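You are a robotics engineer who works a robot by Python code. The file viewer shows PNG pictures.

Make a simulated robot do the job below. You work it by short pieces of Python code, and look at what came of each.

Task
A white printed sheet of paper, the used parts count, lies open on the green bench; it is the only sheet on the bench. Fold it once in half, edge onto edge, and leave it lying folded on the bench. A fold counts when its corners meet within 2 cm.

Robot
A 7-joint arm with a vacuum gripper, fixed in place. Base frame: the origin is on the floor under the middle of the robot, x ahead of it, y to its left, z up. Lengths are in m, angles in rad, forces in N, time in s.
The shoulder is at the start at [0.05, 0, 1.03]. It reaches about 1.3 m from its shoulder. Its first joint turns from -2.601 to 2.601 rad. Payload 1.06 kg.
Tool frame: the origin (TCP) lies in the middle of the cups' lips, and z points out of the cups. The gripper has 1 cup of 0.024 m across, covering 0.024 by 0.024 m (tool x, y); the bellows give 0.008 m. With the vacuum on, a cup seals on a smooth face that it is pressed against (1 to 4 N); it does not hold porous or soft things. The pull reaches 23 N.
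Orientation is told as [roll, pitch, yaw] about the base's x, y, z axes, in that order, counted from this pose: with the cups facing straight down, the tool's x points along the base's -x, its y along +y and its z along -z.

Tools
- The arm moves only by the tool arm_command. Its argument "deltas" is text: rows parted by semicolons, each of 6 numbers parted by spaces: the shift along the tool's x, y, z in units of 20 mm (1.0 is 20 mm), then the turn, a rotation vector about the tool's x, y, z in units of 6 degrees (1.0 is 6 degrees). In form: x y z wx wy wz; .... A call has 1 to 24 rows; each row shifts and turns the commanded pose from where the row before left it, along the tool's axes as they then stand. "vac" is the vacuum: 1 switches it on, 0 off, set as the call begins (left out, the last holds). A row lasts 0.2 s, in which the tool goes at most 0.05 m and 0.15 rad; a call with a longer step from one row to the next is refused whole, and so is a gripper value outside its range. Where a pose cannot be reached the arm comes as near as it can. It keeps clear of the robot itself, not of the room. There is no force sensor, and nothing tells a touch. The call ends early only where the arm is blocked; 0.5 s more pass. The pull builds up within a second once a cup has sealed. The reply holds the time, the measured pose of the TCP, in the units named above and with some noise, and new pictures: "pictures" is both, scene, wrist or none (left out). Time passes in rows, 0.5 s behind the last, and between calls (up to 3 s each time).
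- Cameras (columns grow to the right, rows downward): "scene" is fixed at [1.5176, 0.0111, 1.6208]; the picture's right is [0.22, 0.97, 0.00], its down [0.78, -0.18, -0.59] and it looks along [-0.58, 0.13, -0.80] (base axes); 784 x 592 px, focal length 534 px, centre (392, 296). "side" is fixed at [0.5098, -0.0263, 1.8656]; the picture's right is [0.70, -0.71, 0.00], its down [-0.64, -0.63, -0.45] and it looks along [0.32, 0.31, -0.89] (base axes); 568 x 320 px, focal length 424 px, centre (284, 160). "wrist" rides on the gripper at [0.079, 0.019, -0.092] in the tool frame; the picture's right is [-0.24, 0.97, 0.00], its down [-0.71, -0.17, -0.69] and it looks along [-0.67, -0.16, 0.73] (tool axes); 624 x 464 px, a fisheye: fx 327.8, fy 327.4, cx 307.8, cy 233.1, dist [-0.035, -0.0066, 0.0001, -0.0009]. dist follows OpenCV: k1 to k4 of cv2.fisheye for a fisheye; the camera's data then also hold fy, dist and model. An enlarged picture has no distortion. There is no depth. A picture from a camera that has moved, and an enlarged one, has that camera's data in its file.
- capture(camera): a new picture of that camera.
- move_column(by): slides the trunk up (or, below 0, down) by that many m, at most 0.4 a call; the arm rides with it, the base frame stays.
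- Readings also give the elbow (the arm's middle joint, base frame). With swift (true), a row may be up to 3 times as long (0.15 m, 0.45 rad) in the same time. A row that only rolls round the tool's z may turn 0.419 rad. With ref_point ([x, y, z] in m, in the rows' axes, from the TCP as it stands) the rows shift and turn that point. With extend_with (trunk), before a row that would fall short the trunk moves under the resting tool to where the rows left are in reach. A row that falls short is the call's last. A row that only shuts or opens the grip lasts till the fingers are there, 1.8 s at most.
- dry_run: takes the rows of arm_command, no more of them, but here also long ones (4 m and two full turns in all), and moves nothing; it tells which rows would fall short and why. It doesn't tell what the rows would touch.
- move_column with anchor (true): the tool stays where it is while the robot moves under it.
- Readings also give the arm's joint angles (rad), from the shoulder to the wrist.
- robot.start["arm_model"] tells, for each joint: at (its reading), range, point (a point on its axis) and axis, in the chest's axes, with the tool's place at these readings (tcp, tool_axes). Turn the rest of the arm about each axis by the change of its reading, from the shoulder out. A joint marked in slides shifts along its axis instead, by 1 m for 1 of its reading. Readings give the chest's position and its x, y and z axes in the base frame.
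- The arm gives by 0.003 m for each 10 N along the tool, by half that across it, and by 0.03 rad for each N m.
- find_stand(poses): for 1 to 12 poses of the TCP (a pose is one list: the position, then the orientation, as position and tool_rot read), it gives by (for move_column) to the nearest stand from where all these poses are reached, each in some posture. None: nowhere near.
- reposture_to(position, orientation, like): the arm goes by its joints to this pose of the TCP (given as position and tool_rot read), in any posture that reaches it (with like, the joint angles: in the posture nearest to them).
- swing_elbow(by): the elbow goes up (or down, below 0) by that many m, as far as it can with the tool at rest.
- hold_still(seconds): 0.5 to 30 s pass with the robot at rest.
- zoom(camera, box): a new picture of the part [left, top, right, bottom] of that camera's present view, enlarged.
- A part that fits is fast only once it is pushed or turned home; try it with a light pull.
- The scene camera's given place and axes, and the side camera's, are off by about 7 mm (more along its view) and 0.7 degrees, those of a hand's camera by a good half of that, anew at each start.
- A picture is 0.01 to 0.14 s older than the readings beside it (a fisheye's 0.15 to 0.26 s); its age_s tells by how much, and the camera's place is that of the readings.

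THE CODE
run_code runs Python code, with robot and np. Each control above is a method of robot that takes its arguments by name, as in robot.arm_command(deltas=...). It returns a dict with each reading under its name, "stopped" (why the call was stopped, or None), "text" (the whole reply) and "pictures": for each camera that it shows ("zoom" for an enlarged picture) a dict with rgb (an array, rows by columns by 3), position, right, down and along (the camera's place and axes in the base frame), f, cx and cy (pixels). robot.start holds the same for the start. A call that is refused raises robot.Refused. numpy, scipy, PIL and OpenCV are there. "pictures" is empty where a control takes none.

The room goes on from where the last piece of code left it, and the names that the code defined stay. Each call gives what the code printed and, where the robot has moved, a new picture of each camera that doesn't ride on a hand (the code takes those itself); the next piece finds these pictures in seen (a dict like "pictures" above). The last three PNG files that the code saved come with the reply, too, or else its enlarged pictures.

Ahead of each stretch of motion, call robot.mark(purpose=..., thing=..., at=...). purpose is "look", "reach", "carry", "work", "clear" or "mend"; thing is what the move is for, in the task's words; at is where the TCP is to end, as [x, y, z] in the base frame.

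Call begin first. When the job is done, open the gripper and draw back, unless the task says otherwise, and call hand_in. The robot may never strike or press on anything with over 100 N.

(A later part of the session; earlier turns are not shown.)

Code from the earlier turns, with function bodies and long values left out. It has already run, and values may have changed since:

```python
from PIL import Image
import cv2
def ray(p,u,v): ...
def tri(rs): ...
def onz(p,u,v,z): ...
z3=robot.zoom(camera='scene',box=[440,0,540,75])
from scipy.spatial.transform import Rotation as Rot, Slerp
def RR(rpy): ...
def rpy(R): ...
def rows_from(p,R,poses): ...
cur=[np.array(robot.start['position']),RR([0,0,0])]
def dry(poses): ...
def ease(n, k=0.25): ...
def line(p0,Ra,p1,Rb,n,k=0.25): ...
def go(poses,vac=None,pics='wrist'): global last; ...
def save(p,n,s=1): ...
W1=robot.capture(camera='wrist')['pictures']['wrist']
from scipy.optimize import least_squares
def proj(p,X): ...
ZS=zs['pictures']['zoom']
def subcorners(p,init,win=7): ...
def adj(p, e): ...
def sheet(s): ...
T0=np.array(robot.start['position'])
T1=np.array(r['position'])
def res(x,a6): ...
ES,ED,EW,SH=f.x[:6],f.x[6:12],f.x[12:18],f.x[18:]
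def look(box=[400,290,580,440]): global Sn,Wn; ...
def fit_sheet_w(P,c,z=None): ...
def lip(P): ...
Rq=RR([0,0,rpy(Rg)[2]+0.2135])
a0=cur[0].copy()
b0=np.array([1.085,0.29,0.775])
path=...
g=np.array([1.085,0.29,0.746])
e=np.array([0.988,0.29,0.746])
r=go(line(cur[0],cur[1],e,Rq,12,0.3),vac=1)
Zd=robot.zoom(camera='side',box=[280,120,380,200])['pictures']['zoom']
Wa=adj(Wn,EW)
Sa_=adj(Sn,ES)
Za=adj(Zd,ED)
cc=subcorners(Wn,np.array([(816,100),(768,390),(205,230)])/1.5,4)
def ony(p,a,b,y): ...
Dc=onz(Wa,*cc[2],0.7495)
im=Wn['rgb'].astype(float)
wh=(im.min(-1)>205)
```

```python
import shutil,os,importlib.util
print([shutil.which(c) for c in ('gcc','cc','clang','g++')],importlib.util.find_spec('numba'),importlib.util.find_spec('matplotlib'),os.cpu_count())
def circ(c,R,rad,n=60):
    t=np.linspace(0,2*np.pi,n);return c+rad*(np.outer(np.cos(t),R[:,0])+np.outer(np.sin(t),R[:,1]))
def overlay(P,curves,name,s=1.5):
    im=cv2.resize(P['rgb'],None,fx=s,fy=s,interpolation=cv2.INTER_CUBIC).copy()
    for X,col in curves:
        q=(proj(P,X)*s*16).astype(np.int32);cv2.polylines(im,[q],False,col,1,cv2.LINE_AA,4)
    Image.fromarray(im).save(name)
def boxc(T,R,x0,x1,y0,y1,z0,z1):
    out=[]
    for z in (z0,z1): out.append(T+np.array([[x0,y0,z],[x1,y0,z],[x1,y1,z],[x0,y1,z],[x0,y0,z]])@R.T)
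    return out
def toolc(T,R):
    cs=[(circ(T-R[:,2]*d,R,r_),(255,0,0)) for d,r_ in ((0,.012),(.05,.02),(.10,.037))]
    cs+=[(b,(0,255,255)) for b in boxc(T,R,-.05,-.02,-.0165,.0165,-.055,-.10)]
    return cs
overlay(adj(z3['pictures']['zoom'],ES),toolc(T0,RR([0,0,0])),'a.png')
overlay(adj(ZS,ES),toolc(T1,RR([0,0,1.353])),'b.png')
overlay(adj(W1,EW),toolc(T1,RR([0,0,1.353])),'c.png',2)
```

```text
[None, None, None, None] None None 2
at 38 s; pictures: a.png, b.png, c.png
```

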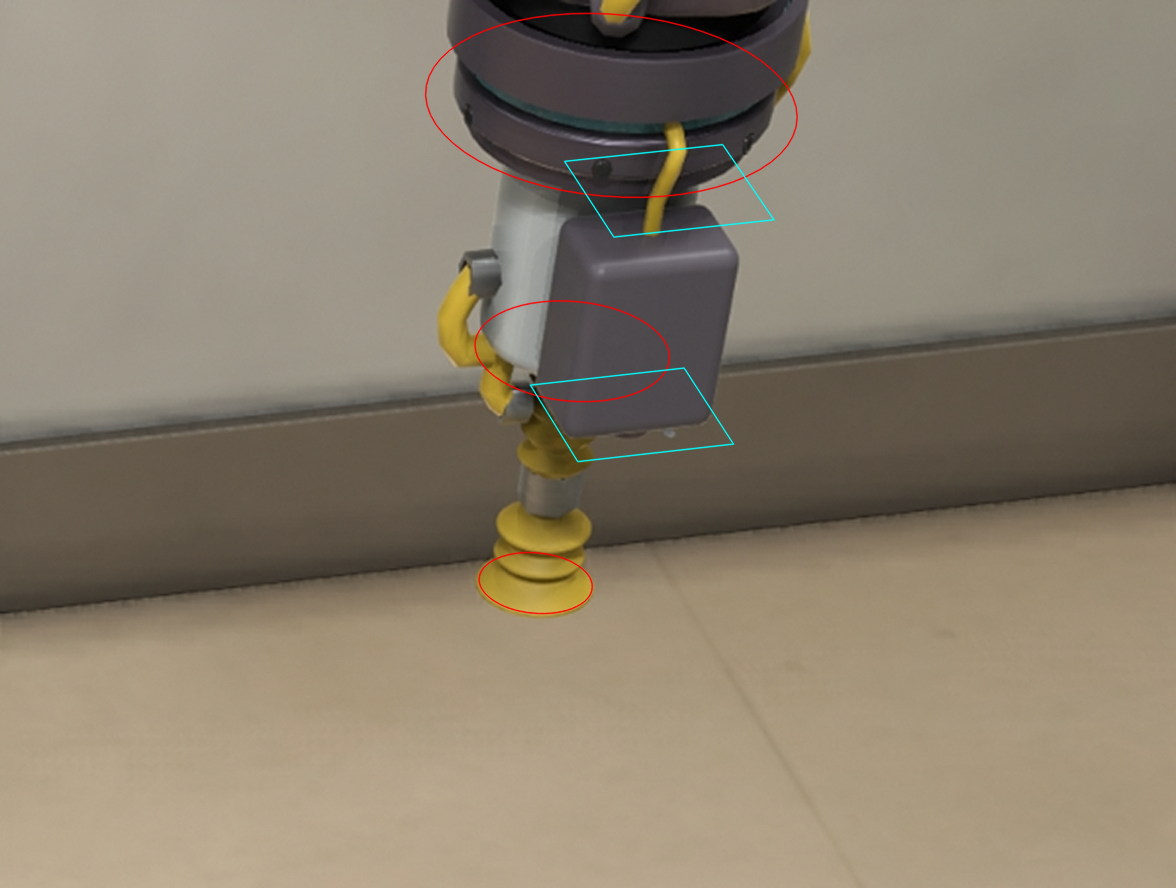

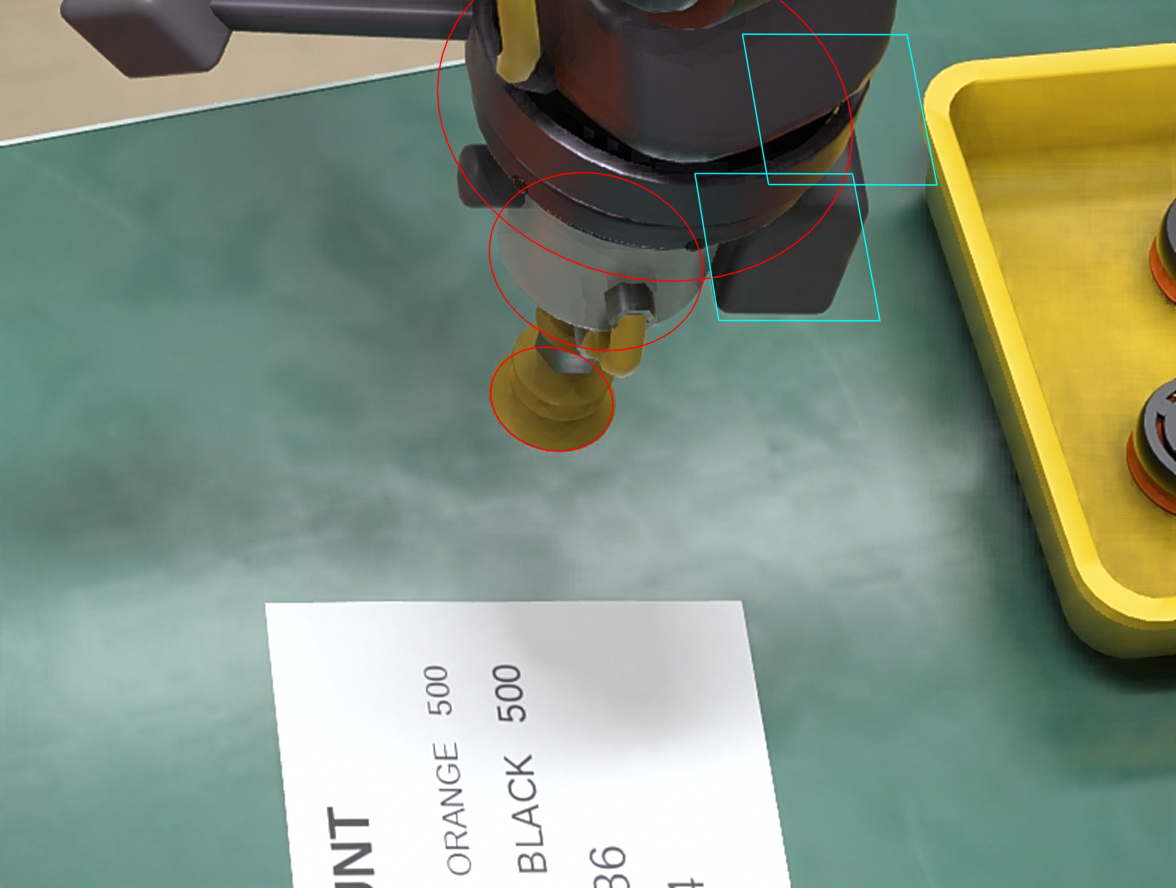

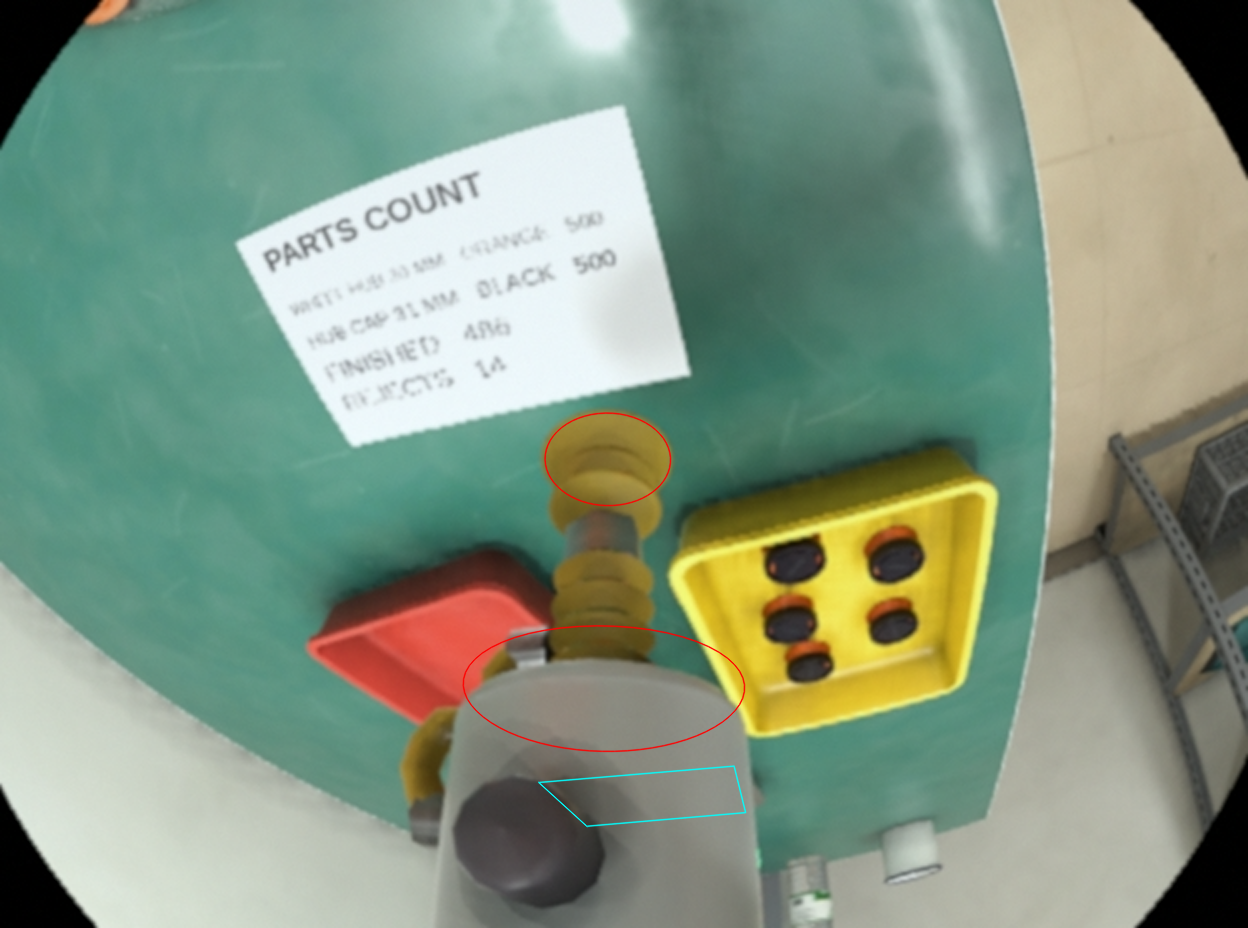

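```python
def simulate(keys,par,x_far=0.085,N=16,dt=1.5e-4,snaps=None,box=True,X0=None,cup_len=0.016,stem_r=0.008):
    # keys: rows t,x,z,phi(deg) of the TCP, bench edge at x=0, top z=0. par rows: mu_bench,mu_cup,mu_body,Leg,kappa_y
    keys=np.array(keys,float);par=np.array(par,float);nb=len(par)
    L=0.148;l=L/N;rad=0.0008
    X=np.zeros((nb,N+1),complex);X[:]=x_far-L+np.arange(N+1)*l+1j*rad
    if X0 is not None: X[:]=X0
    V=np.zeros_like(X);m=np.ones(N+1);m[[0,-1]]=0.6
    mg=np.ones(N+1);mg[[0,-1]]=0.5
    kb=(9.81*par[:,3]**3/l/l)[:,None];ka=1.2e7;kc=2.5e6;cc=500.;th0=np.zeros((nb,N-1));thy=(par[:,4]*l)[:,None]
    mub=par[:,0:1]
    bx=[(-cup_len,0,-.012,.012,1),(-.056,-cup_len+.001,-stem_r,stem_r,2),(-.10,-.055,-.019,.041 if box else .019,2),(-.14,-.095,-.033,.033,2)]
    bc=np.array([(b[0]+b[1])/2+1j*(b[2]+b[3])/2 for b in bx])[None,None];bh=np.array([(b[1]-b[0])/2+1j*(b[3]-b[2])/2 for b in bx])[None,None]
    bmu=np.stack([par[:,b[4]] for b in bx],-1)[:,None,:]
    cor=np.array([.012j,-.012j,-cup_len+.012j,-.055+(.041j if box else .019j),-.055-.019j]);cmu=np.stack([par[:,1],par[:,1],par[:,1],par[:,2],par[:,2],par[:,0]],-1)
    sb=np.zeros((nb,N+1));sn=np.zeros((nb,N+1,len(bx)));sc=np.zeros((nb,len(cor)+1))
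    T=keys[-1,0];ns=int(T/dt);ts=np.arange(ns+1)*dt
    P=np.interp(ts,keys[:,0],keys[:,1])+1j*np.interp(ts,keys[:,0],keys[:,2]);E=np.exp(1j*np.radians(np.interp(ts,keys[:,0],keys[:,3])))
    snaps=keys[:,0] if snaps is None else snaps
    si={min(int(t/dt),ns-1) for t in snaps};out=[];ib=np.arange(nb)[:,None]
    def fr(s,vt,fn,mu):
        s=s+vt*dt;ft=-kc*s-cc*0.5*vt;lim=mu*fn;f2=np.clip(ft,-lim,lim);return np.clip(s,-lim/kc,lim/kc),f2
    for i in range(ns):
        d=X[:,1:]-X[:,:-1];dl=np.abs(d);e=d/dl;dv=(V[:,1:]-V[:,:-1])*e.conj()
        th=np.angle(e[:,1:]*e[:,:-1].conj());th0=np.clip(th0,th-thy,th+thy)
        om=dv.imag/dl;M=kb*(th-th0+3e-4*(om[:,1:]-om[:,:-1]))
        Q=np.zeros((nb,N));Q[:,1:]-=M;Q[:,:-1]+=M
        f=(-(ka*(dl-l)+600*dv.real)+1j*Q/dl)*e
        F=-9.81j*mg-8*V*m;F[:,1:]+=f;F[:,:-1]-=f
        pen=(rad-X.imag);on=(pen>0)&(X.real>0)&(pen<0.004)
        fn=np.maximum(0,kc*pen-cc*V.imag)*on;sb,ft=fr(sb,V.real,fn,mub);F+=ft+1j*fn
        p,Ei=P[i],E[i];vp=(P[i+1]-p)/dt;vE=(E[i+1]-Ei)/dt
        Y=(X-p)*Ei.conjugate();Vr=(V-vp-vE*Y)*Ei.conjugate()
        q=Y[...,None]-bc;ax=np.abs(q.real)-bh.real;ay=np.abs(q.imag)-bh.imag
        pen=rad-np.maximum(ax,ay);on=(pen>0)&(np.minimum(ax,ay)<0)
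        if on.any():
            n=np.where(ax>ay,np.sign(q.real),1j*np.sign(q.imag));w=Vr[...,None]*n.conj()
            fn=np.maximum(0,kc*pen-cc*w.real)*on;sn,ft=fr(sn,w.imag,fn,bmu);F+=((fn+1j*ft)*n).sum(-1)*Ei
        Cw=np.append(p+Ei*cor,0);Cv=np.append(vp+vE*cor,0)
        t=np.clip(((Cw[None,:,None]-X[:,None,:-1])*e.conj()[:,None]).real/dl[:,None],0,1)
        D_=X[:,None,:-1]+t*d[:,None]-Cw[None,:,None];j=np.abs(D_).argmin(-1)
        ic=np.arange(len(Cw))[None];D_=D_[ib,ic,j];t=t[ib,ic,j];ds=np.abs(D_)+1e-12;pen=rad-ds;n=D_/ds
        w=(V[ib,j]*(1-t)+V[ib,j+1]*t-Cv)*n.conj()
        fn=np.maximum(0,kc*pen-cc*w.real)*(pen>0);sc,ft=fr(sc,w.imag,fn,cmu);G=(fn+1j*ft)*n
        np.add.at(F,(ib+0*j,j),G*(1-t));np.add.at(F,(ib+0*j,j+1),G*t)
        V=V+dt*F/m;X=X+dt*V
        if i in si: out.append((ts[i],X.copy(),p,Ei,th0.copy()))
    return out,bx
def draw(res_,par,name,sc=1100,cols=None,W=230,H=210):
    out,bx=res_;nb=len(par);im=np.full((H*nb,W*len(out),3),255,np.uint8)
    for k,(t,X,p,E,_) in enumerate(out):
        for b in range(nb):
            sub=np.full((H,W,3),255,np.uint8)
            f=lambda z:(np.c_[(np.real(z)+0.075)*sc,H-30-np.imag(z)*sc]*16).astype(np.int32)
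            cv2.polylines(sub,[f(np.array([-0.03j,0,0.3]))],False,(0,140,0),1,cv2.LINE_AA,4)
            for a0,a1,n0,n1,_m in bx: cv2.polylines(sub,[f(p+E*np.array([a0+1j*n0,a1+1j*n0,a1+1j*n1,a0+1j*n1]))],True,(120,120,120),1,cv2.LINE_AA,4)
            cv2.polylines(sub,[f(X[b])],False,(220,0,0),2,cv2.LINE_AA,4)
            cv2.putText(sub,'%.1f '%t+(' '.join('%g'%a for a in par[b]) if k==0 else ''),(2,12),0,0.38,(0,0,0))
            sub[-1]=200;sub[:,-1]=200
            im[b*H:(b+1)*H,k*W:(k+1)*W]=sub
    Image.fromarray(im).save(name)
def key(t,rim,phi):
    # rim: the front rim of the lip
    p=rim-0.012j*np.exp(1j*np.radians(phi));return (t,p.real,p.imag,phi)
xf=0.085
pol=lambda c,b:xf-c*np.cos(np.radians(b))+1j*c*np.sin(np.radians(b))
keys=[key(0,-0.009-0.025j,0),key(0.3,-0.009-0.025j,0),key(0.5,pol(.094,3),-5),key(0.7,pol(.093,20),-25),key(0.9,pol(.092,40),-50),key(1.1,pol(.092,62),-75),key(1.3,pol(.086,66),-95),key(1.6,pol(.074,66),-115),key(1.9,xf-.025+.05j,-112),key(2.2,xf-.028+.03j,-100),key(2.5,xf-.045+.012j,-90),key(2.7,xf-.052+.005j,-90)]
par=[(.3,1,.5,.063,1e3),(.5,1,.5,.063,1e3),(.5,.7,.3,.063,1e3),(.8,1,.8,.063,1e3),(.4,1.2,.5,.075,1e3)]
import time;t0=time.time()
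R_=simulate(keys,par,snaps=[.5,.9,1.1,1.3,1.6,1.9,2.2,2.7]);print(time.time()-t0)
draw(R_,par,'a.png')
```

```text
11.14397931098938
at 38 s; pictures: a.png
```

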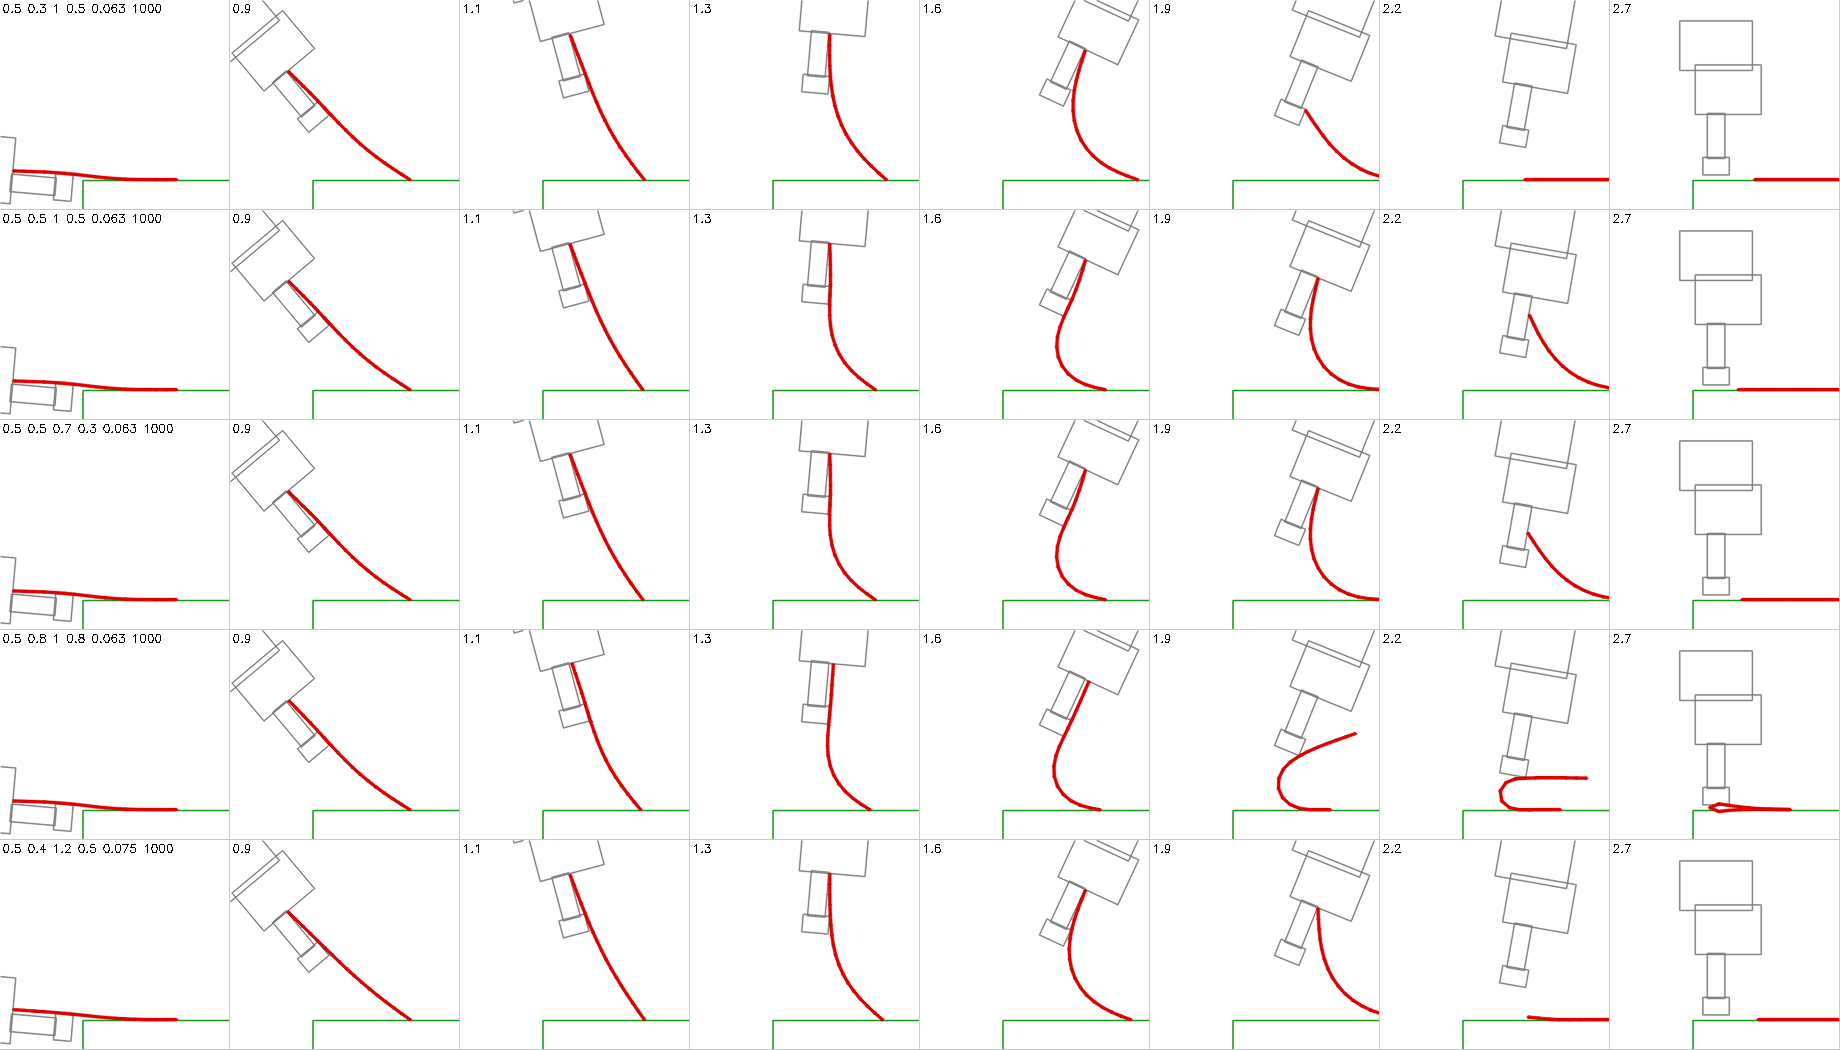

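```python
def simulate(keys,par,x_far=0.085,N=16,dt=1.5e-4,snaps=None,X0=None,cup_len=0.016,stem_r=0.008):
    # keys (nb,K,4); par rows: mu_bench,mu_cup,mu_body,Leg,kappa_y,lid radius
    par=np.array(par,float);nb=len(par);keys=np.array(keys,float)
    if keys.ndim==2: keys=np.repeat(keys[None],nb,0)
    L=0.148;l=L/N;rad=0.0008
    X=np.zeros((nb,N+1),complex);X[:]=x_far-L+np.arange(N+1)*l+1j*rad
    if X0 is not None: X[:]=X0
    V=np.zeros_like(X);m=np.ones(N+1);m[[0,-1]]=0.6
    mg=np.ones(N+1);mg[[0,-1]]=0.5
    kb=(9.81*par[:,3]**3/l/l)[:,None];ka=1.2e7;kc=2.5e6;cc=500.;th0=np.zeros((nb,N-1));thy=(par[:,4]*l)[:,None]
    mub=par[:,0:1]
    BX=[[(-cup_len,0,-.012,.012,1),(-.056,-cup_len+.001,-stem_r,stem_r,2),(-.10,-.055,-.019,q[5],2)] for q in par]
    bc=np.array([[(b[0]+b[1])/2+1j*(b[2]+b[3])/2 for b in bx] for bx in BX])[:,None];bh=np.array([[(b[1]-b[0])/2+1j*(b[3]-b[2])/2 for b in bx] for bx in BX])[:,None]
    bmu=np.stack([par[:,b[4]] for b in BX[0]],-1)[:,None,:]
    cor=np.array([[.012j,-.012j,-cup_len+.012j,-.055+1j*q[5]] for q in par]);cmu=np.stack([par[:,1],par[:,1],par[:,1],par[:,2],par[:,0]],-1)
    sb=np.zeros((nb,N+1));sn=np.zeros((nb,N+1,3));sc=np.zeros((nb,5))
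    T=keys[0,-1,0];ns=int(T/dt);ts=np.arange(ns+1)*dt
    P=np.array([np.interp(ts,k[:,0],k[:,1])+1j*np.interp(ts,k[:,0],k[:,2]) for k in keys]).T[...,None].copy()
    E=np.array([np.exp(1j*np.radians(np.interp(ts,k[:,0],k[:,3]))) for k in keys]).T[...,None].copy()
    snaps=keys[0,:,0] if snaps is None else snaps
    si={min(int(t/dt),ns-1) for t in snaps};out=[];ib=np.arange(nb)[:,None];z1_=np.zeros((nb,1));ic=np.arange(5)[None]
    def fr(s,vt,fn,mu):
        s=s+vt*dt;ft=-kc*s-cc*0.5*vt;lim=mu*fn;f2=np.minimum(np.maximum(ft,-lim),lim);return np.minimum(np.maximum(s,-lim/kc),lim/kc),f2
    for i in range(ns):
        d=X[:,1:]-X[:,:-1];dl=np.abs(d);e=d/dl;dv=(V[:,1:]-V[:,:-1])*e.conj()
        th=np.angle(e[:,1:]*e[:,:-1].conj());th0=np.minimum(np.maximum(th0,th-thy),th+thy)
        om=dv.imag/dl;M=kb*(th-th0+3e-4*(om[:,1:]-om[:,:-1]))
        Q=np.zeros((nb,N));Q[:,1:]-=M;Q[:,:-1]+=M
        f=(-(ka*(dl-l)+600*dv.real)+1j*Q/dl)*e
        F=-9.81j*mg-4*V*m;F[:,1:]+=f;F[:,:-1]-=f
        pen=(rad-X.imag);on=(pen>0)&(X.real>0)&(pen<0.004)
        fn=np.maximum(0,kc*pen-cc*V.imag)*on;sb,ft=fr(sb,V.real,fn,mub);F+=ft+1j*fn
        p,Ei=P[i],E[i];vp=(P[i+1]-p)/dt;vE=(E[i+1]-Ei)/dt
        Y=(X-p)*Ei.conj();Vr=(V-vp-vE*Y)*Ei.conj()
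        q=Y[...,None]-bc;ax=np.abs(q.real)-bh.real;ay=np.abs(q.imag)-bh.imag
        pen=rad-np.maximum(ax,ay);on=(pen>0)&(np.minimum(ax,ay)<0)
        n=np.where(ax>ay,np.sign(q.real),1j*np.sign(q.imag));w=Vr[...,None]*n.conj()
        fn=np.maximum(0,kc*pen-cc*w.real)*on;sn,ft=fr(sn,w.imag,fn,bmu);F+=((fn+1j*ft)*n).sum(-1)*Ei
        Cw=np.hstack([p+Ei*cor,z1_]);Cv=np.hstack([vp+vE*cor,z1_])
        j=np.abs((X[:,None,1:]-0.5*d[:,None])-Cw[...,None]).argmin(-1)
        xj=X[ib,j];dj=d[ib,j];t=np.minimum(np.maximum(((Cw-xj)/dj).real,0),1);D_=xj+t*dj-Cw
        ds=np.abs(D_)+1e-12;pen=rad-ds;n=D_/ds
        w=(V[ib,j]*(1-t)+V[ib,j+1]*t-Cv)*n.conj()
        fn=np.maximum(0,kc*pen-cc*w.real)*(pen>0);sc,ft=fr(sc,w.imag,fn,cmu);G=(fn+1j*ft)*n
        np.add.at(F,(ib+0*j,j),G*(1-t));np.add.at(F,(ib+0*j,j+1),G*t)
        V=V+dt*F/m;X=X+dt*V
        if i in si: out.append((ts[i],X.copy(),p[:,0],Ei[:,0],th0.copy()))
    return out,BX
def draw(res_,par,name,idx=None,sc=1000,W=230,H=200):
    out,BX=res_;idx=range(len(par)) if idx is None else idx;im=np.full((H*len(idx),W*len(out),3),255,np.uint8)
    for k,(t,X,p,E,_) in enumerate(out):
        for r_,b in enumerate(idx):
            sub=np.full((H,W,3),255,np.uint8)
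            f=lambda z:(np.c_[(np.real(z)+0.07)*sc,H-20-np.imag(z)*sc]*16).astype(np.int32)
            cv2.polylines(sub,[f(np.array([-0.03j,0,0.3]))],False,(0,140,0),1,cv2.LINE_AA,4)
            for a0,a1,n0,n1,_m in BX[b]: cv2.polylines(sub,[f(p[b]+E[b]*np.array([a0+1j*n0,a1+1j*n0,a1+1j*n1,a0+1j*n1]))],True,(120,120,120),1,cv2.LINE_AA,4)
            cv2.polylines(sub,[f(X[b])],False,(220,0,0),2,cv2.LINE_AA,4)
            cv2.putText(sub,'%.1f '%t+(' '.join('%g'%a for a in par[b]) if k==0 else ''),(2,12),0,0.38,(0,0,0))
            sub[-1]=200;sub[:,-1]=200
            im[r_*H:(r_+1)*H,k*W:(k+1)*W]=sub
    Image.fromarray(im).save(name)
def mk(b1,ph1,ph2,b2):
    return [key(0,pol(.094,60),-70),key(.2,pol(.093,60),-70),key(0.6,pol(.092,b1),ph1),key(1.0,pol(.080,(b1+b2)/2),(ph1+ph2)/2),key(1.4,pol(.068,b2),ph2),key(1.8,pol(.045,b2),ph2+5),key(2.1,xf-.015+.025j,-95)]
X0=xf+0.0008j+(0.148-np.arange(17)*0.148/16)*np.exp(1j*np.radians(119.3))
phys=[(mb,mc,mo,.063,1e3,lid) for mb,mc,mo in ((.25,1,.5),(.4,1,.5),(.4,1,1),(.4,.7,.3),(.6,1,.6),(.8,1,.8)) for lid in (.019,.041)]
paths=[(b1,ph1,ph2,b2) for b1,ph1 in ((70,-85),(78,-95)) for ph2 in (-100,-112) for b2 in (75,85,95)]
K=[mk(*a) for a in paths for _ in phys];PP=[q for a in paths for q in phys]
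t0=time.time();R_=simulate(K,PP,X0=X0,snaps=[.2,.6,1,1.2,1.4,1.6,1.8,2.1]);print(time.time()-t0)
Xf=R_[0][-1][1];ok=(Xf[:,0].real>Xf[:,6].real+0.03)
for i,a in enumerate(paths): print(a,ok.reshape(len(paths),-1)[i].astype(int),np.round((Xf[:,-1].real-xf).reshape(len(paths),-1)[i]*1000).astype(int))
```

```text
27.58769392967224
(70, -85, -100, 75) [0 0 0 0 0 0 0 0 0 0 0 0] [97 97 92 92 92 92 94 94 89 89  4  4]
(70, -85, -100, 85) [0 0 0 0 0 0 0 0 0 0 0 0] [97 97 94 94 13 13 95 95 13 13  4  4]
(70, -85, -100, 95) [0 0 0 0 0 0 0 0 0 0 0 0] [103 103  21  21  12  12 101 101  11  11   5   5]
(70, -85, -112, 75) [0 0 0 0 0 0 0 0 0 0 0 0] [101 101 100 100  98  98 100 100 102 102   4   4]
(70, -85, -112, 85) [0 0 0 0 0 0 0 0 0 0 0 0] [103 103 103 103 103 103 101 101  32  32   4   4]
(70, -85, -112, 95) [0 0 0 0 0 0 0 0 0 0 0 0] [101 101  60  60  16  16 105 105  11  11   5   5]
(78, -95, -100, 75) [0 0 0 0 0 0 0 0 0 0 0 0] [12 12  4  4  2  2 11 11  5  5  1  1]
(78, -95, -100, 85) [0 0 0 0 0 0 0 0 0 0 0 0] [12 12  4  4  2  2 12 12  5  5  1  1]
(78, -95, -100, 95) [0 0 0 0 0 0 0 0 0 0 0 0] [12 12  5  5  2  2 14 14  5  5  1  1]
(78, -95, -112, 75) [0 0 0 0 0 0 0 0 0 0 0 0] [13 13  5  5  2  2 15 15  5  5  1  1]
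(78, -95, -112, 85) [0 0 0 0 0 0 0 0 0 0 0 0] [12 12  5  5  2  2 15 15  5  5  1  1]
(78, -95, -112, 95) [0 0 0 0 0 0 0 0 0 0 0 0] [11 11  5  5  2  2 20 20  6  6  1  1]
at 38 s; pictures: none, as the robot has not moved
```

```python
draw(R_,PP,'a.png',idx=[6*12+0,6*12+2,6*12+5,6*12+7,7*12+3,1*12+8]);print(np.round(Xf[6*12+2],3))
```

```text
[0.068+0.081j 0.077+0.079j 0.086+0.077j 0.095+0.075j 0.103+0.072j
 0.112+0.068j 0.12 +0.063j 0.126+0.056j 0.131+0.048j 0.133+0.039j
 0.132+0.03j  0.129+0.021j 0.123+0.014j 0.116+0.009j 0.107+0.005j
 0.098+0.003j 0.089+0.001j]
at 38 s; pictures: a.png
```

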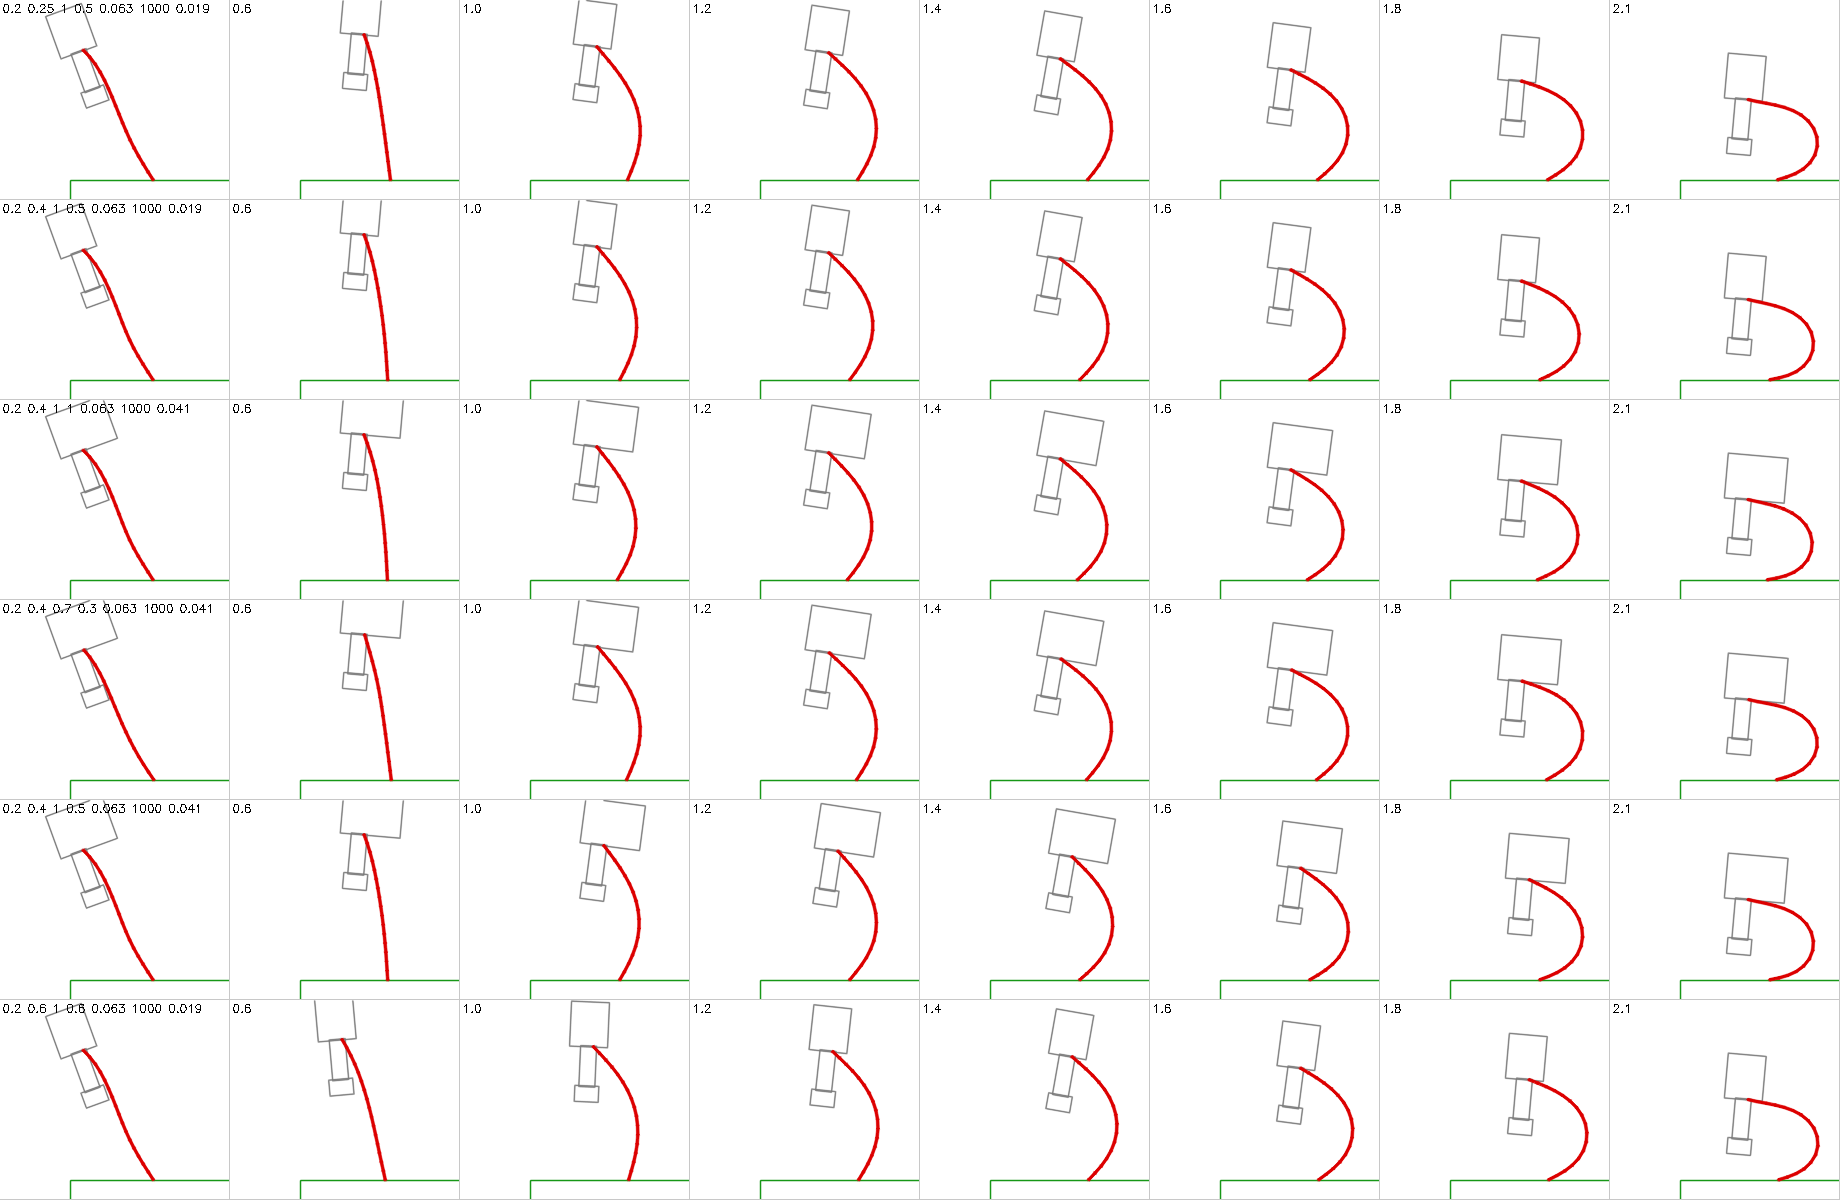

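```python
k0=[key(0,-0.009-0.025j,0),key(0.3,-0.009-0.025j,0),key(0.6,pol(.095,3),-5),key(0.9,pol(.094,20),-27),key(1.2,pol(.092,40),-55),key(1.4,pol(.092,40),-55)]
R0_=simulate(k0,[(.5,1,.5,.063,1e3,.041)],snaps=[1.4]);Xs=R0_[0][-1][1][0];print(Xs[[0,-1]])
Xs=Xs-(Xs[-1].real-xf)*np.arange(17)/16
def mk(b1,ph1,c2,b2,ph2,b3):
    return [key(0,pol(.092,40),-55),key(.3,pol(.089,(40+b1)/2+3),(-55+ph1)/2-3),key(0.6,pol(.086,b1),ph1),key(1.0,pol(c2,b2),ph2),key(1.4,pol(.058,b3),ph2),key(1.8,pol(.040,b3),ph2+5),key(2.1,xf-.015+.025j,-95)]
paths=[(b1,ph1,c2,b2,ph2,b3) for b1,ph1 in ((65,-98),(72,-105)) for c2,b2 in ((.075,72),(.075,80),(.075,88)) for ph2 in (-105,-118) for b3 in (80,95)]
K=[mk(*a) for a in paths for _ in phys];PP=[q for a in paths for q in phys]
t0=time.time();R_=simulate(K,PP,X0=Xs,snaps=[.3,.6,.8,1,1.2,1.4,1.8,2.1]);print(time.time()-t0)
Xf=R_[0][-1][1];ok=(Xf[:,0].real>Xf[:,6].real+0.03)
for i,a in enumerate(paths): print(i,a,ok.reshape(len(paths),-1)[i].astype(int),np.round((Xf[:,-1].real-xf).reshape(len(paths),-1)[i]*1000).astype(int))
```

```text
[-0.01817788+0.1002552j   0.08986632+0.00076788j]
39.31598377227783
0 (65, -98, 0.075, 72, -105, 80) [0 0 0 0 0 0 0 0 1 1 1 1] [77 77 77 77 77 77 77 77  8  8  7  7]
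1 (65, -98, 0.075, 72, -105, 95) [0 0 0 0 0 0 0 0 1 1 1 1] [78 78 79 79 79 79 79 79  8  8  7  7]
2 (65, -98, 0.075, 72, -118, 80) [0 0 0 0 0 0 0 0 1 1 1 1] [77 77 77 77 77 77 77 77  8  8  6  6]
3 (65, -98, 0.075, 72, -118, 95) [0 0 0 0 0 0 0 0 1 1 1 1] [78 78 78 78 78 78 78 78  8  8  6  6]
4 (65, -98, 0.075, 80, -105, 80) [0 0 0 0 0 0 0 0 1 1 1 1] [77 77 76 76 76 76 76 76  8  8  7  7]
5 (65, -98, 0.075, 80, -105, 95) [0 0 0 0 0 0 0 0 1 1 1 1] [78 78 79 79 79 79 79 79  8  8  7  7]
6 (65, -98, 0.075, 80, -118, 80) [0 0 0 0 0 0 0 0 1 1 1 1] [77 77 77 77 77 77 77 77  8  8  6  6]
7 (65, -98, 0.075, 80, -118, 95) [0 0 0 0 0 0 0 0 1 1 1 1] [78 78 78 78 78 78 78 78  8  8  6  6]
8 (65, -98, 0.075, 88, -105, 80) [0 0 0 0 0 0 0 0 1 1 1 1] [77 77 76 76 76 76 76 76  8  8  7  7]
9 (65, -98, 0.075, 88, -105, 95) [0 0 0 0 0 0 0 0 1 1 1 1] [78 78 79 79 79 79 79 79  8  8  7  7]
10 (65, -98, 0.075, 88, -118, 80) [0 0 0 0 0 0 0 0 1 1 1 1] [77 77 77 77 77 77 77 77  8  8  7  7]
11 (65, -98, 0.075, 88, -118, 95) [0 0 0 0 0 0 0 0 1 1 1 1] [78 78 78 78 78 78 78 78  8  8  7  7]
12 (72, -105, 0.075, 72, -105, 80) [0 0 0 0 0 0 0 0 1 1 1 1] [77 77 77 77 77 77 76 76  9  9  7  7]
13 (72, -105, 0.075, 72, -105, 95) [0 0 0 0 0 0 0 0 1 1 1 1] [78 78 79 79 79 79 79 79  9  9  7  7]
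14 (72, -105, 0.075, 72, -118, 80) [0 0 0 0 0 0 0 0 1 1 1 1] [77 77 77 77 77 77 76 76  9  9  7  7]
15 (72, -105, 0.075, 72, -118, 95) [0 0 0 0 0 0 0 0 1 1 1 1] [78 78 78 78 78 78 78 78  8  8  7  7]
16 (72, -105, 0.075, 80, -105, 80) [0 0 0 0 0 0 0 0 1 1 1 1] [77 77 76 76 76 76 76 76  9  9  7  7]
17 (72, -105, 0.075, 80, -105, 95) [0 0 0 0 0 0 0 0 1 1 1 1] [78 78 79 79 79 79 79 79  9  9  7  7]
18 (72, -105, 0.075, 80, -118, 80) [0 0 0 0 0 0 0 0 1 1 1 1] [77 77 77 77 77 77 76 76  9  9  7  7]
19 (72, -105, 0.075, 80, -118, 95) [0 0 0 0 0 0 0 0 1 1 1 1] [78 78 78 78 78 78 78 78  9  9  7  7]
20 (72, -105, 0.075, 88, -105, 80) [0 0 0 0 0 0 0 0 1 1 1 1] [77 77 76 76 76 76 76 76  9  9  7  7]
21 (72, -105, 0.075, 88, -105, 95) [0 0 0 0 0 0 0 0 1 1 1 1] [78 78 79 79 79 79 79 79  9  9  7  7]
22 (72, -105, 0.075, 88, -118, 80) [0 0 0 0 0 0 0 0 1 1 1 1] [77 77 77 77 77 77 76 76  9  9  7  7]
23 (72, -105, 0.075, 88, -118, 95) [0 0 0 0 0 0 0 0 1 1 1 1] [78 78 78 78 78 78 78 78  9  9  7  7]
at 38 s; pictures: none, as the robot has not moved
```

```python
def keyG(t,G,phi):
    p=G-(-0.055+0.009j)*np.exp(1j*np.radians(phi));return (t,p.real,p.imag,phi)
k0=[key(0,-0.009-0.025j,0),key(0.3,-0.009-0.025j,0),keyG(0.6,pol(.151,2),-5),keyG(0.9,pol(.150,20),-27),keyG(1.2,pol(.149,42),-50),keyG(1.4,pol(.149,42),-50)]
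R0_=simulate(k0,[(.5,1,.5,.063,1e3,.041)],snaps=[1.4]);Xs=R0_[0][-1][1][0];print(Xs[[0,-1]])
def mk(b1,d1,b2,ph2,b3,b4):
    return [keyG(0,pol(.149,42),-50),keyG(.4,pol(.148,b1),-b1-d1),keyG(0.7,pol(.143,b2),max(-b2-25,ph2)),key(1.1,pol(.076,b3),ph2),key(1.5,pol(.058,b4),ph2),key(1.9,pol(.040,b4),ph2+5),key(2.2,xf-.015+.025j,-95)]
paths=[(b1,d1,b2,ph2,b3,b4) for b1,d1,b2 in ((62,15,72),(70,18,80),(68,22,85)) for b3 in (72,82) for ph2 in (-108,-120) for b4 in (80,92)]
K=[mk(*a) for a in paths for _ in phys];PP=[q for a in paths for q in phys]
t0=time.time();R_=simulate(K,PP,X0=Xs,snaps=[.4,.7,.9,1.1,1.3,1.5,1.9,2.2]);print(time.time()-t0)
Xf=R_[0][-1][1];ok=(Xf[:,0].real>Xf[:,6].real+0.03)
for i,a in enumerate(paths): print(i,a,ok.reshape(len(paths),-1)[i].astype(int),np.round((Xf[:,-1].real-xf).reshape(len(paths),-1)[i]*1000).astype(int))
draw(R_,PP,'a.png',idx=[14*12+1,14*12+2,14*12+5,14*12+7,14*12+8,14*12+11])
```

```text
[-0.02230793+0.09692616j  0.08905765+0.00077192j]
49.29117274284363
0 (62, 15, 72, -108, 72, 80) [0 0 0 0 0 0 0 0 1 1 1 1] [ 87  87 137 137 134 134 135 135   5   5   4   4]
1 (62, 15, 72, -108, 72, 92) [0 0 0 0 0 0 0 0 1 1 1 1] [ 87  87 137 137 142 142 149 149   5   5   4   4]
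2 (62, 15, 72, -120, 72, 80) [0 0 1 1 1 1 0 0 1 1 1 1] [ 87  87   8   8   9   9 137 137   5   5   4   4]
3 (62, 15, 72, -120, 72, 92) [0 0 1 1 1 1 1 1 1 1 1 1] [87 87  8  8  9  9  9  9  5  5  4  4]
4 (62, 15, 72, -108, 82, 80) [0 0 0 0 0 0 0 0 1 1 1 1] [ 88  88 130 130 136 136 135 135   5   5   4   4]
5 (62, 15, 72, -108, 82, 92) [0 0 0 0 0 0 0 0 1 1 1 1] [ 88  88 140 140 142 142 147 147   5   5   4   4]
6 (62, 15, 72, -120, 82, 80) [0 0 1 1 1 1 1 1 1 1 1 1] [89 89  7  7  7  7  8  8  5  5  4  4]
7 (62, 15, 72, -120, 82, 92) [0 0 1 1 1 1 1 1 1 1 1 1] [89 89  7  7  7  7  8  8  5  5  4  4]
8 (70, 18, 80, -108, 72, 80) [0 0 0 0 0 0 0 0 1 1 1 1] [ 91  91 133 133 131 131 135 135   5   5   4   4]
9 (70, 18, 80, -108, 72, 92) [0 0 0 0 0 0 0 0 1 1 1 1] [ 91  91 136 136 141 141 147 147   5   5   4   4]
10 (70, 18, 80, -120, 72, 80) [0 0 1 1 1 1 1 1 1 1 1 1] [91 91  8  8  8  8 10 10  5  5  4  4]
11 (70, 18, 80, -120, 72, 92) [0 0 1 1 1 1 1 1 1 1 1 1] [91 91  8  8  8  8  9  9  5  5  4  4]
12 (70, 18, 80, -108, 82, 80) [0 0 1 1 1 1 1 1 1 1 1 1] [91 91  8  8  8  8  9  9  5  5  4  4]
13 (70, 18, 80, -108, 82, 92) [0 0 1 1 1 1 1 1 1 1 1 1] [91 91  8  8  8  8  9  9  5  5  4  4]
14 (70, 18, 80, -120, 82, 80) [0 0 1 1 1 1 1 1 1 1 1 1] [91 91  8  8  8  8  9  9  5  5  4  4]
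15 (70, 18, 80, -120, 82, 92) [0 0 1 1 1 1 1 1 1 1 1 1] [91 91  8  8  8  8  9  9  5  5  4  4]
16 (68, 22, 85, -108, 72, 80) [0 0 0 0 0 0 0 0 1 1 1 1] [101 101 129 129 131 131 136 136   4   4   4   4]
17 (68, 22, 85, -108, 72, 92) [0 0 0 0 0 0 0 0 1 1 1 1] [101 101 138 138 144 144 147 147   4   4   4   4]
18 (68, 22, 85, -120, 72, 80) [0 0 1 1 1 1 0 0 1 1 1 1] [ 98  98   6   6   6   6 134 134   4   4   4   4]
19 (68, 22, 85, -120, 72, 92) [0 0 1 1 1 1 1 1 1 1 1 1] [98 98  6  6  6  6 12 12  4  4  4  4]
20 (68, 22, 85, -108, 82, 80) [0 0 1 1 1 1 1 1 1 1 1 1] [101 101   6   6   6   6   8   8   4   4   4   4]
21 (68, 22, 85, -108, 82, 92) [0 0 1 1 1 1 1 1 1 1 1 1] [101 101   6   6   6   6   7   7   4   4   4   4]
22 (68, 22, 85, -120, 82, 80) [0 0 1 1 1 1 1 1 1 1 1 1] [98 98  6  6  6  6  7  7  4  4  4  4]
23 (68, 22, 85, -120, 82, 92) [0 0 1 1 1 1 1 1 1 1 1 1] [98 98  6  6  6  6  7  7  4  4  4  4]
at 38 s; pictures: a.png
```

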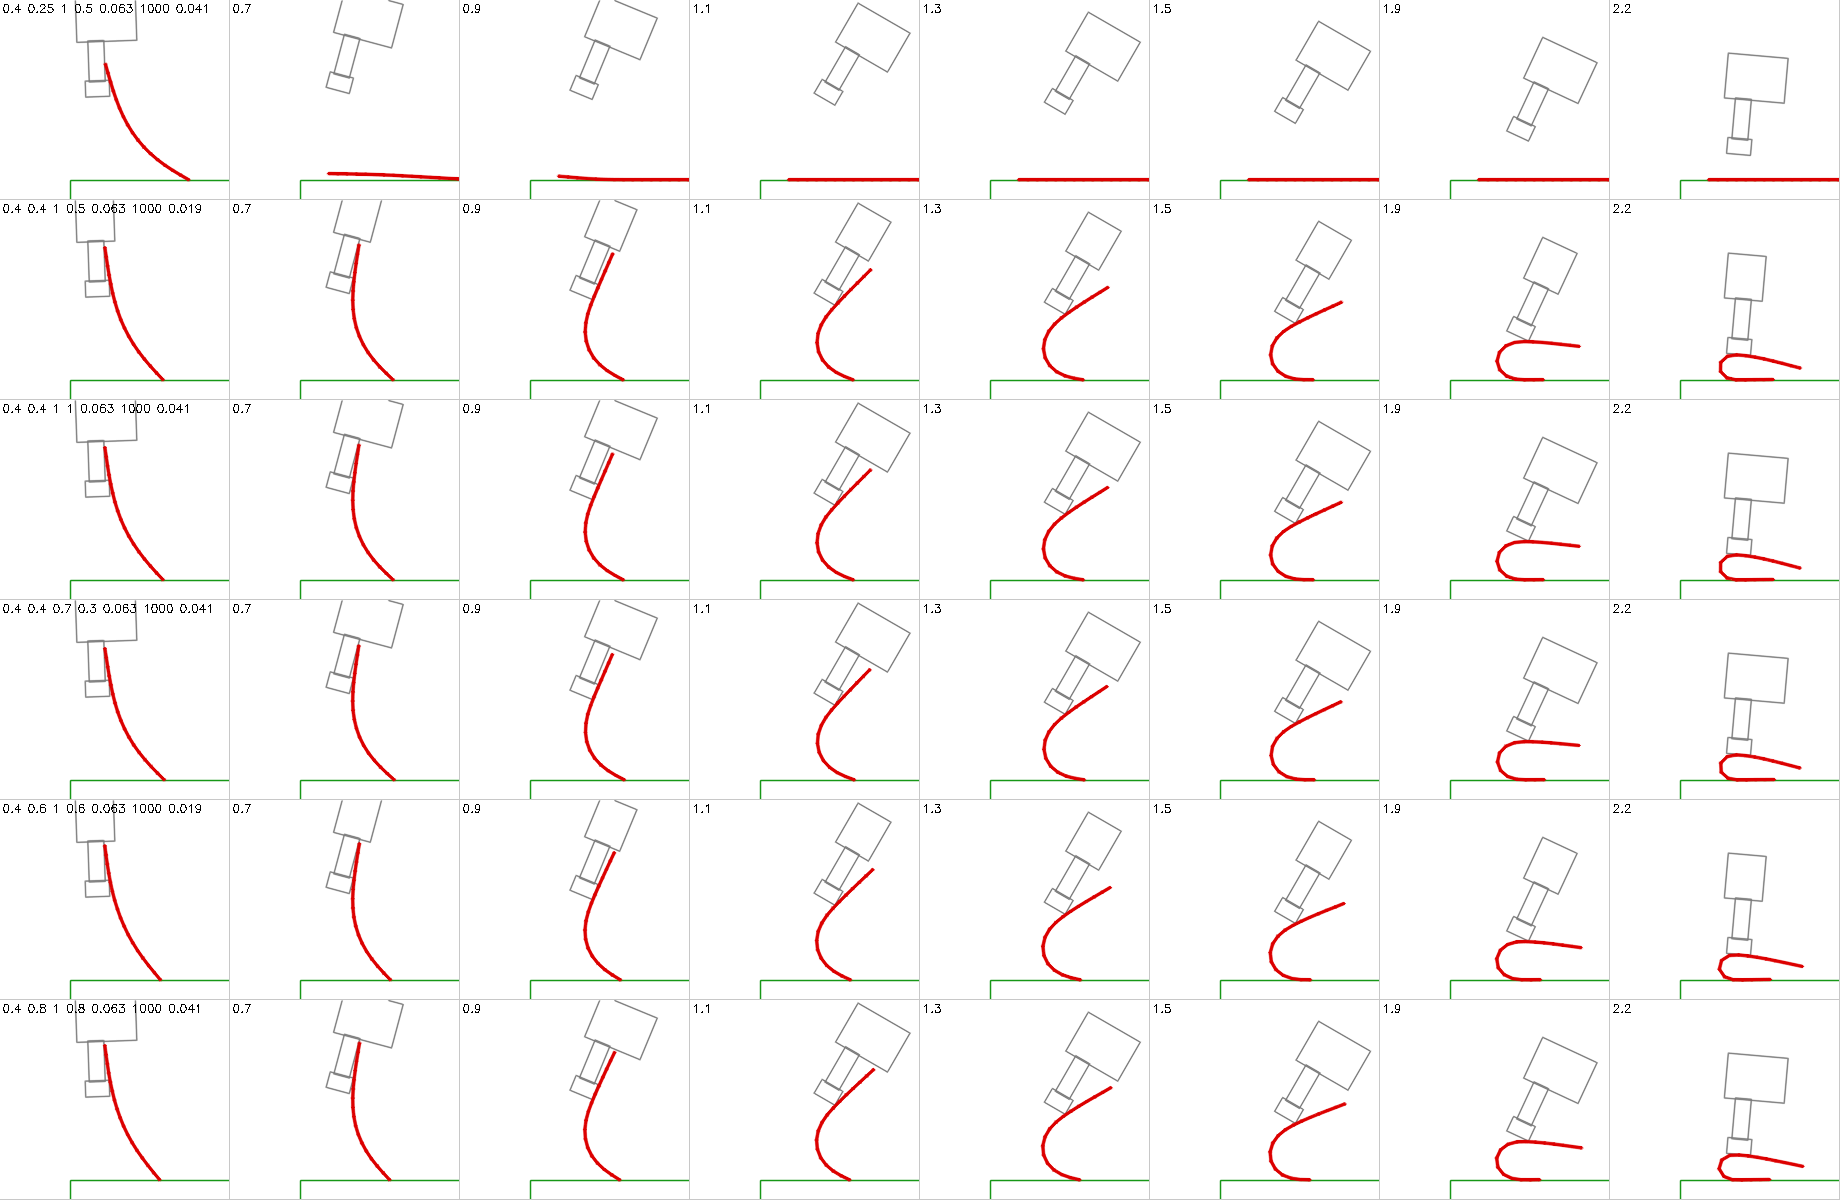

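```python
a=robot.zoom(camera='wrist',box=[330,45,450,135])['pictures']['zoom'];save(a,'a.png')
b=robot.zoom(camera='wrist',box=[340,245,530,330])['pictures']['zoom'];save(b,'b.png')
zf=robot.zoom(camera='wrist',box=[120,20,570,300])['pictures']['zoom'];save(zf,'c.png',1.5)
AM=robot.start['arm_model']
def fk(q,chest=np.array([0,0,1.03])):
    p=np.array(AM['tcp'],float);R=np.array(AM['tool_axes'],float).T
    for i in range(6,-1,-1):
        d=q[i]-AM['at'][i];ax=np.array(AM['axis'][i]);ax=ax/np.linalg.norm(ax)
        if AM['slides'][i]: p=p+ax*d
        else:
            Q=Rot.from_rotvec(ax*d).as_matrix();o=np.array(AM['point'][i]);p=o+Q@(p-o);R=Q@R
    return p+chest,R
def ik(p,R,q0):
    def f(x):
        q=np.r_[x[:3],x[2:]];a,B=fk(q);return np.r_[(a-p)*5,Rot.from_matrix(B@R.T).as_rotvec()]
    x=least_squares(f,np.r_[q0[:3],q0[4:]]).x;return np.r_[x[:3],x[2:]]
XE=0.949;ZT=0.75
def pose(x,z,phi,y=0.2905,yaw=np.pi/2):
    # phi: direction of the tool axis in the x-z plane, 0 ahead, -90 down
    return np.array([XE+x,y,ZT+z]),Rot.from_rotvec([0,-np.radians(phi+90),0]).as_matrix()@RR([0,0,yaw])
for yaw,q7 in ((np.pi/2,-1.276),(-np.pi/2,1.866)):
    q=np.array([-0.3,1.48,0.253,0.253,0,-1.482,q7])
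    for x,z,ph in ((.04,.03,-90),(0,.04,-70),(-.05,.03,-50),(-.08,0,-30),(-.085,-.02,-15),(-.08,-.04,0),(-.01,-.035,0),(0,.03,-25),(.07,.075,-112)):
        q=ik(*pose(x,z,ph,yaw=yaw),q);print(round(yaw,2),ph,q.round(2))
```

```text
1.57 -90 [-0.3   1.51  0.25  0.25 -0.   -1.51 -1.27]
1.57 -70 [-0.34  1.5   0.2   0.2  -0.12 -1.18 -1.21]
1.57 -50 [-0.38  1.44  0.15  0.15 -0.34 -0.81 -1.04]
1.57 -30 [-0.42  1.32  0.13  0.13 -0.89 -0.47 -0.52]
1.57 -15 [-0.43  1.22  0.13  0.13 -1.7  -0.42  0.27]
1.57 0 [-0.43  1.14  0.14  0.14 -2.31 -0.6   0.83]
1.57 0 [-0.4   1.18  0.17  0.17 -2.32 -0.55  0.83]
1.57 -25 [-0.38  1.36  0.16  0.16 -0.96 -0.42 -0.49]
1.57 -112 [-0.27  1.55  0.3   0.3   0.11 -1.92 -1.28]
-1.57 -90 [-0.3   1.51  0.25  0.25 -0.   -1.51  1.87]
-1.57 -70 [-0.34  1.5   0.2   0.2  -0.12 -1.18  1.93]
-1.57 -50 [-0.38  1.44  0.15  0.15 -0.34 -0.81  2.11]
-1.57 -30 [-0.42  1.32  0.13  0.13 -0.89 -0.47  2.62]
-1.57 -15 [-0.43  1.22  0.13  0.13 -1.7  -0.42  3.41]
-1.57 0 [-0.43  1.14  0.14  0.14 -2.31 -0.6   3.98]
-1.57 0 [-0.4   1.18  0.17  0.17 -2.32 -0.55  3.97]
-1.57 -25 [-0.38  1.36  0.16  0.16 -0.96 -0.42  2.66]
-1.57 -112 [-0.27  1.55  0.3   0.3   0.11 -1.92  1.86]
at 42 s; pictures: a.png, b.png, c.png
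```

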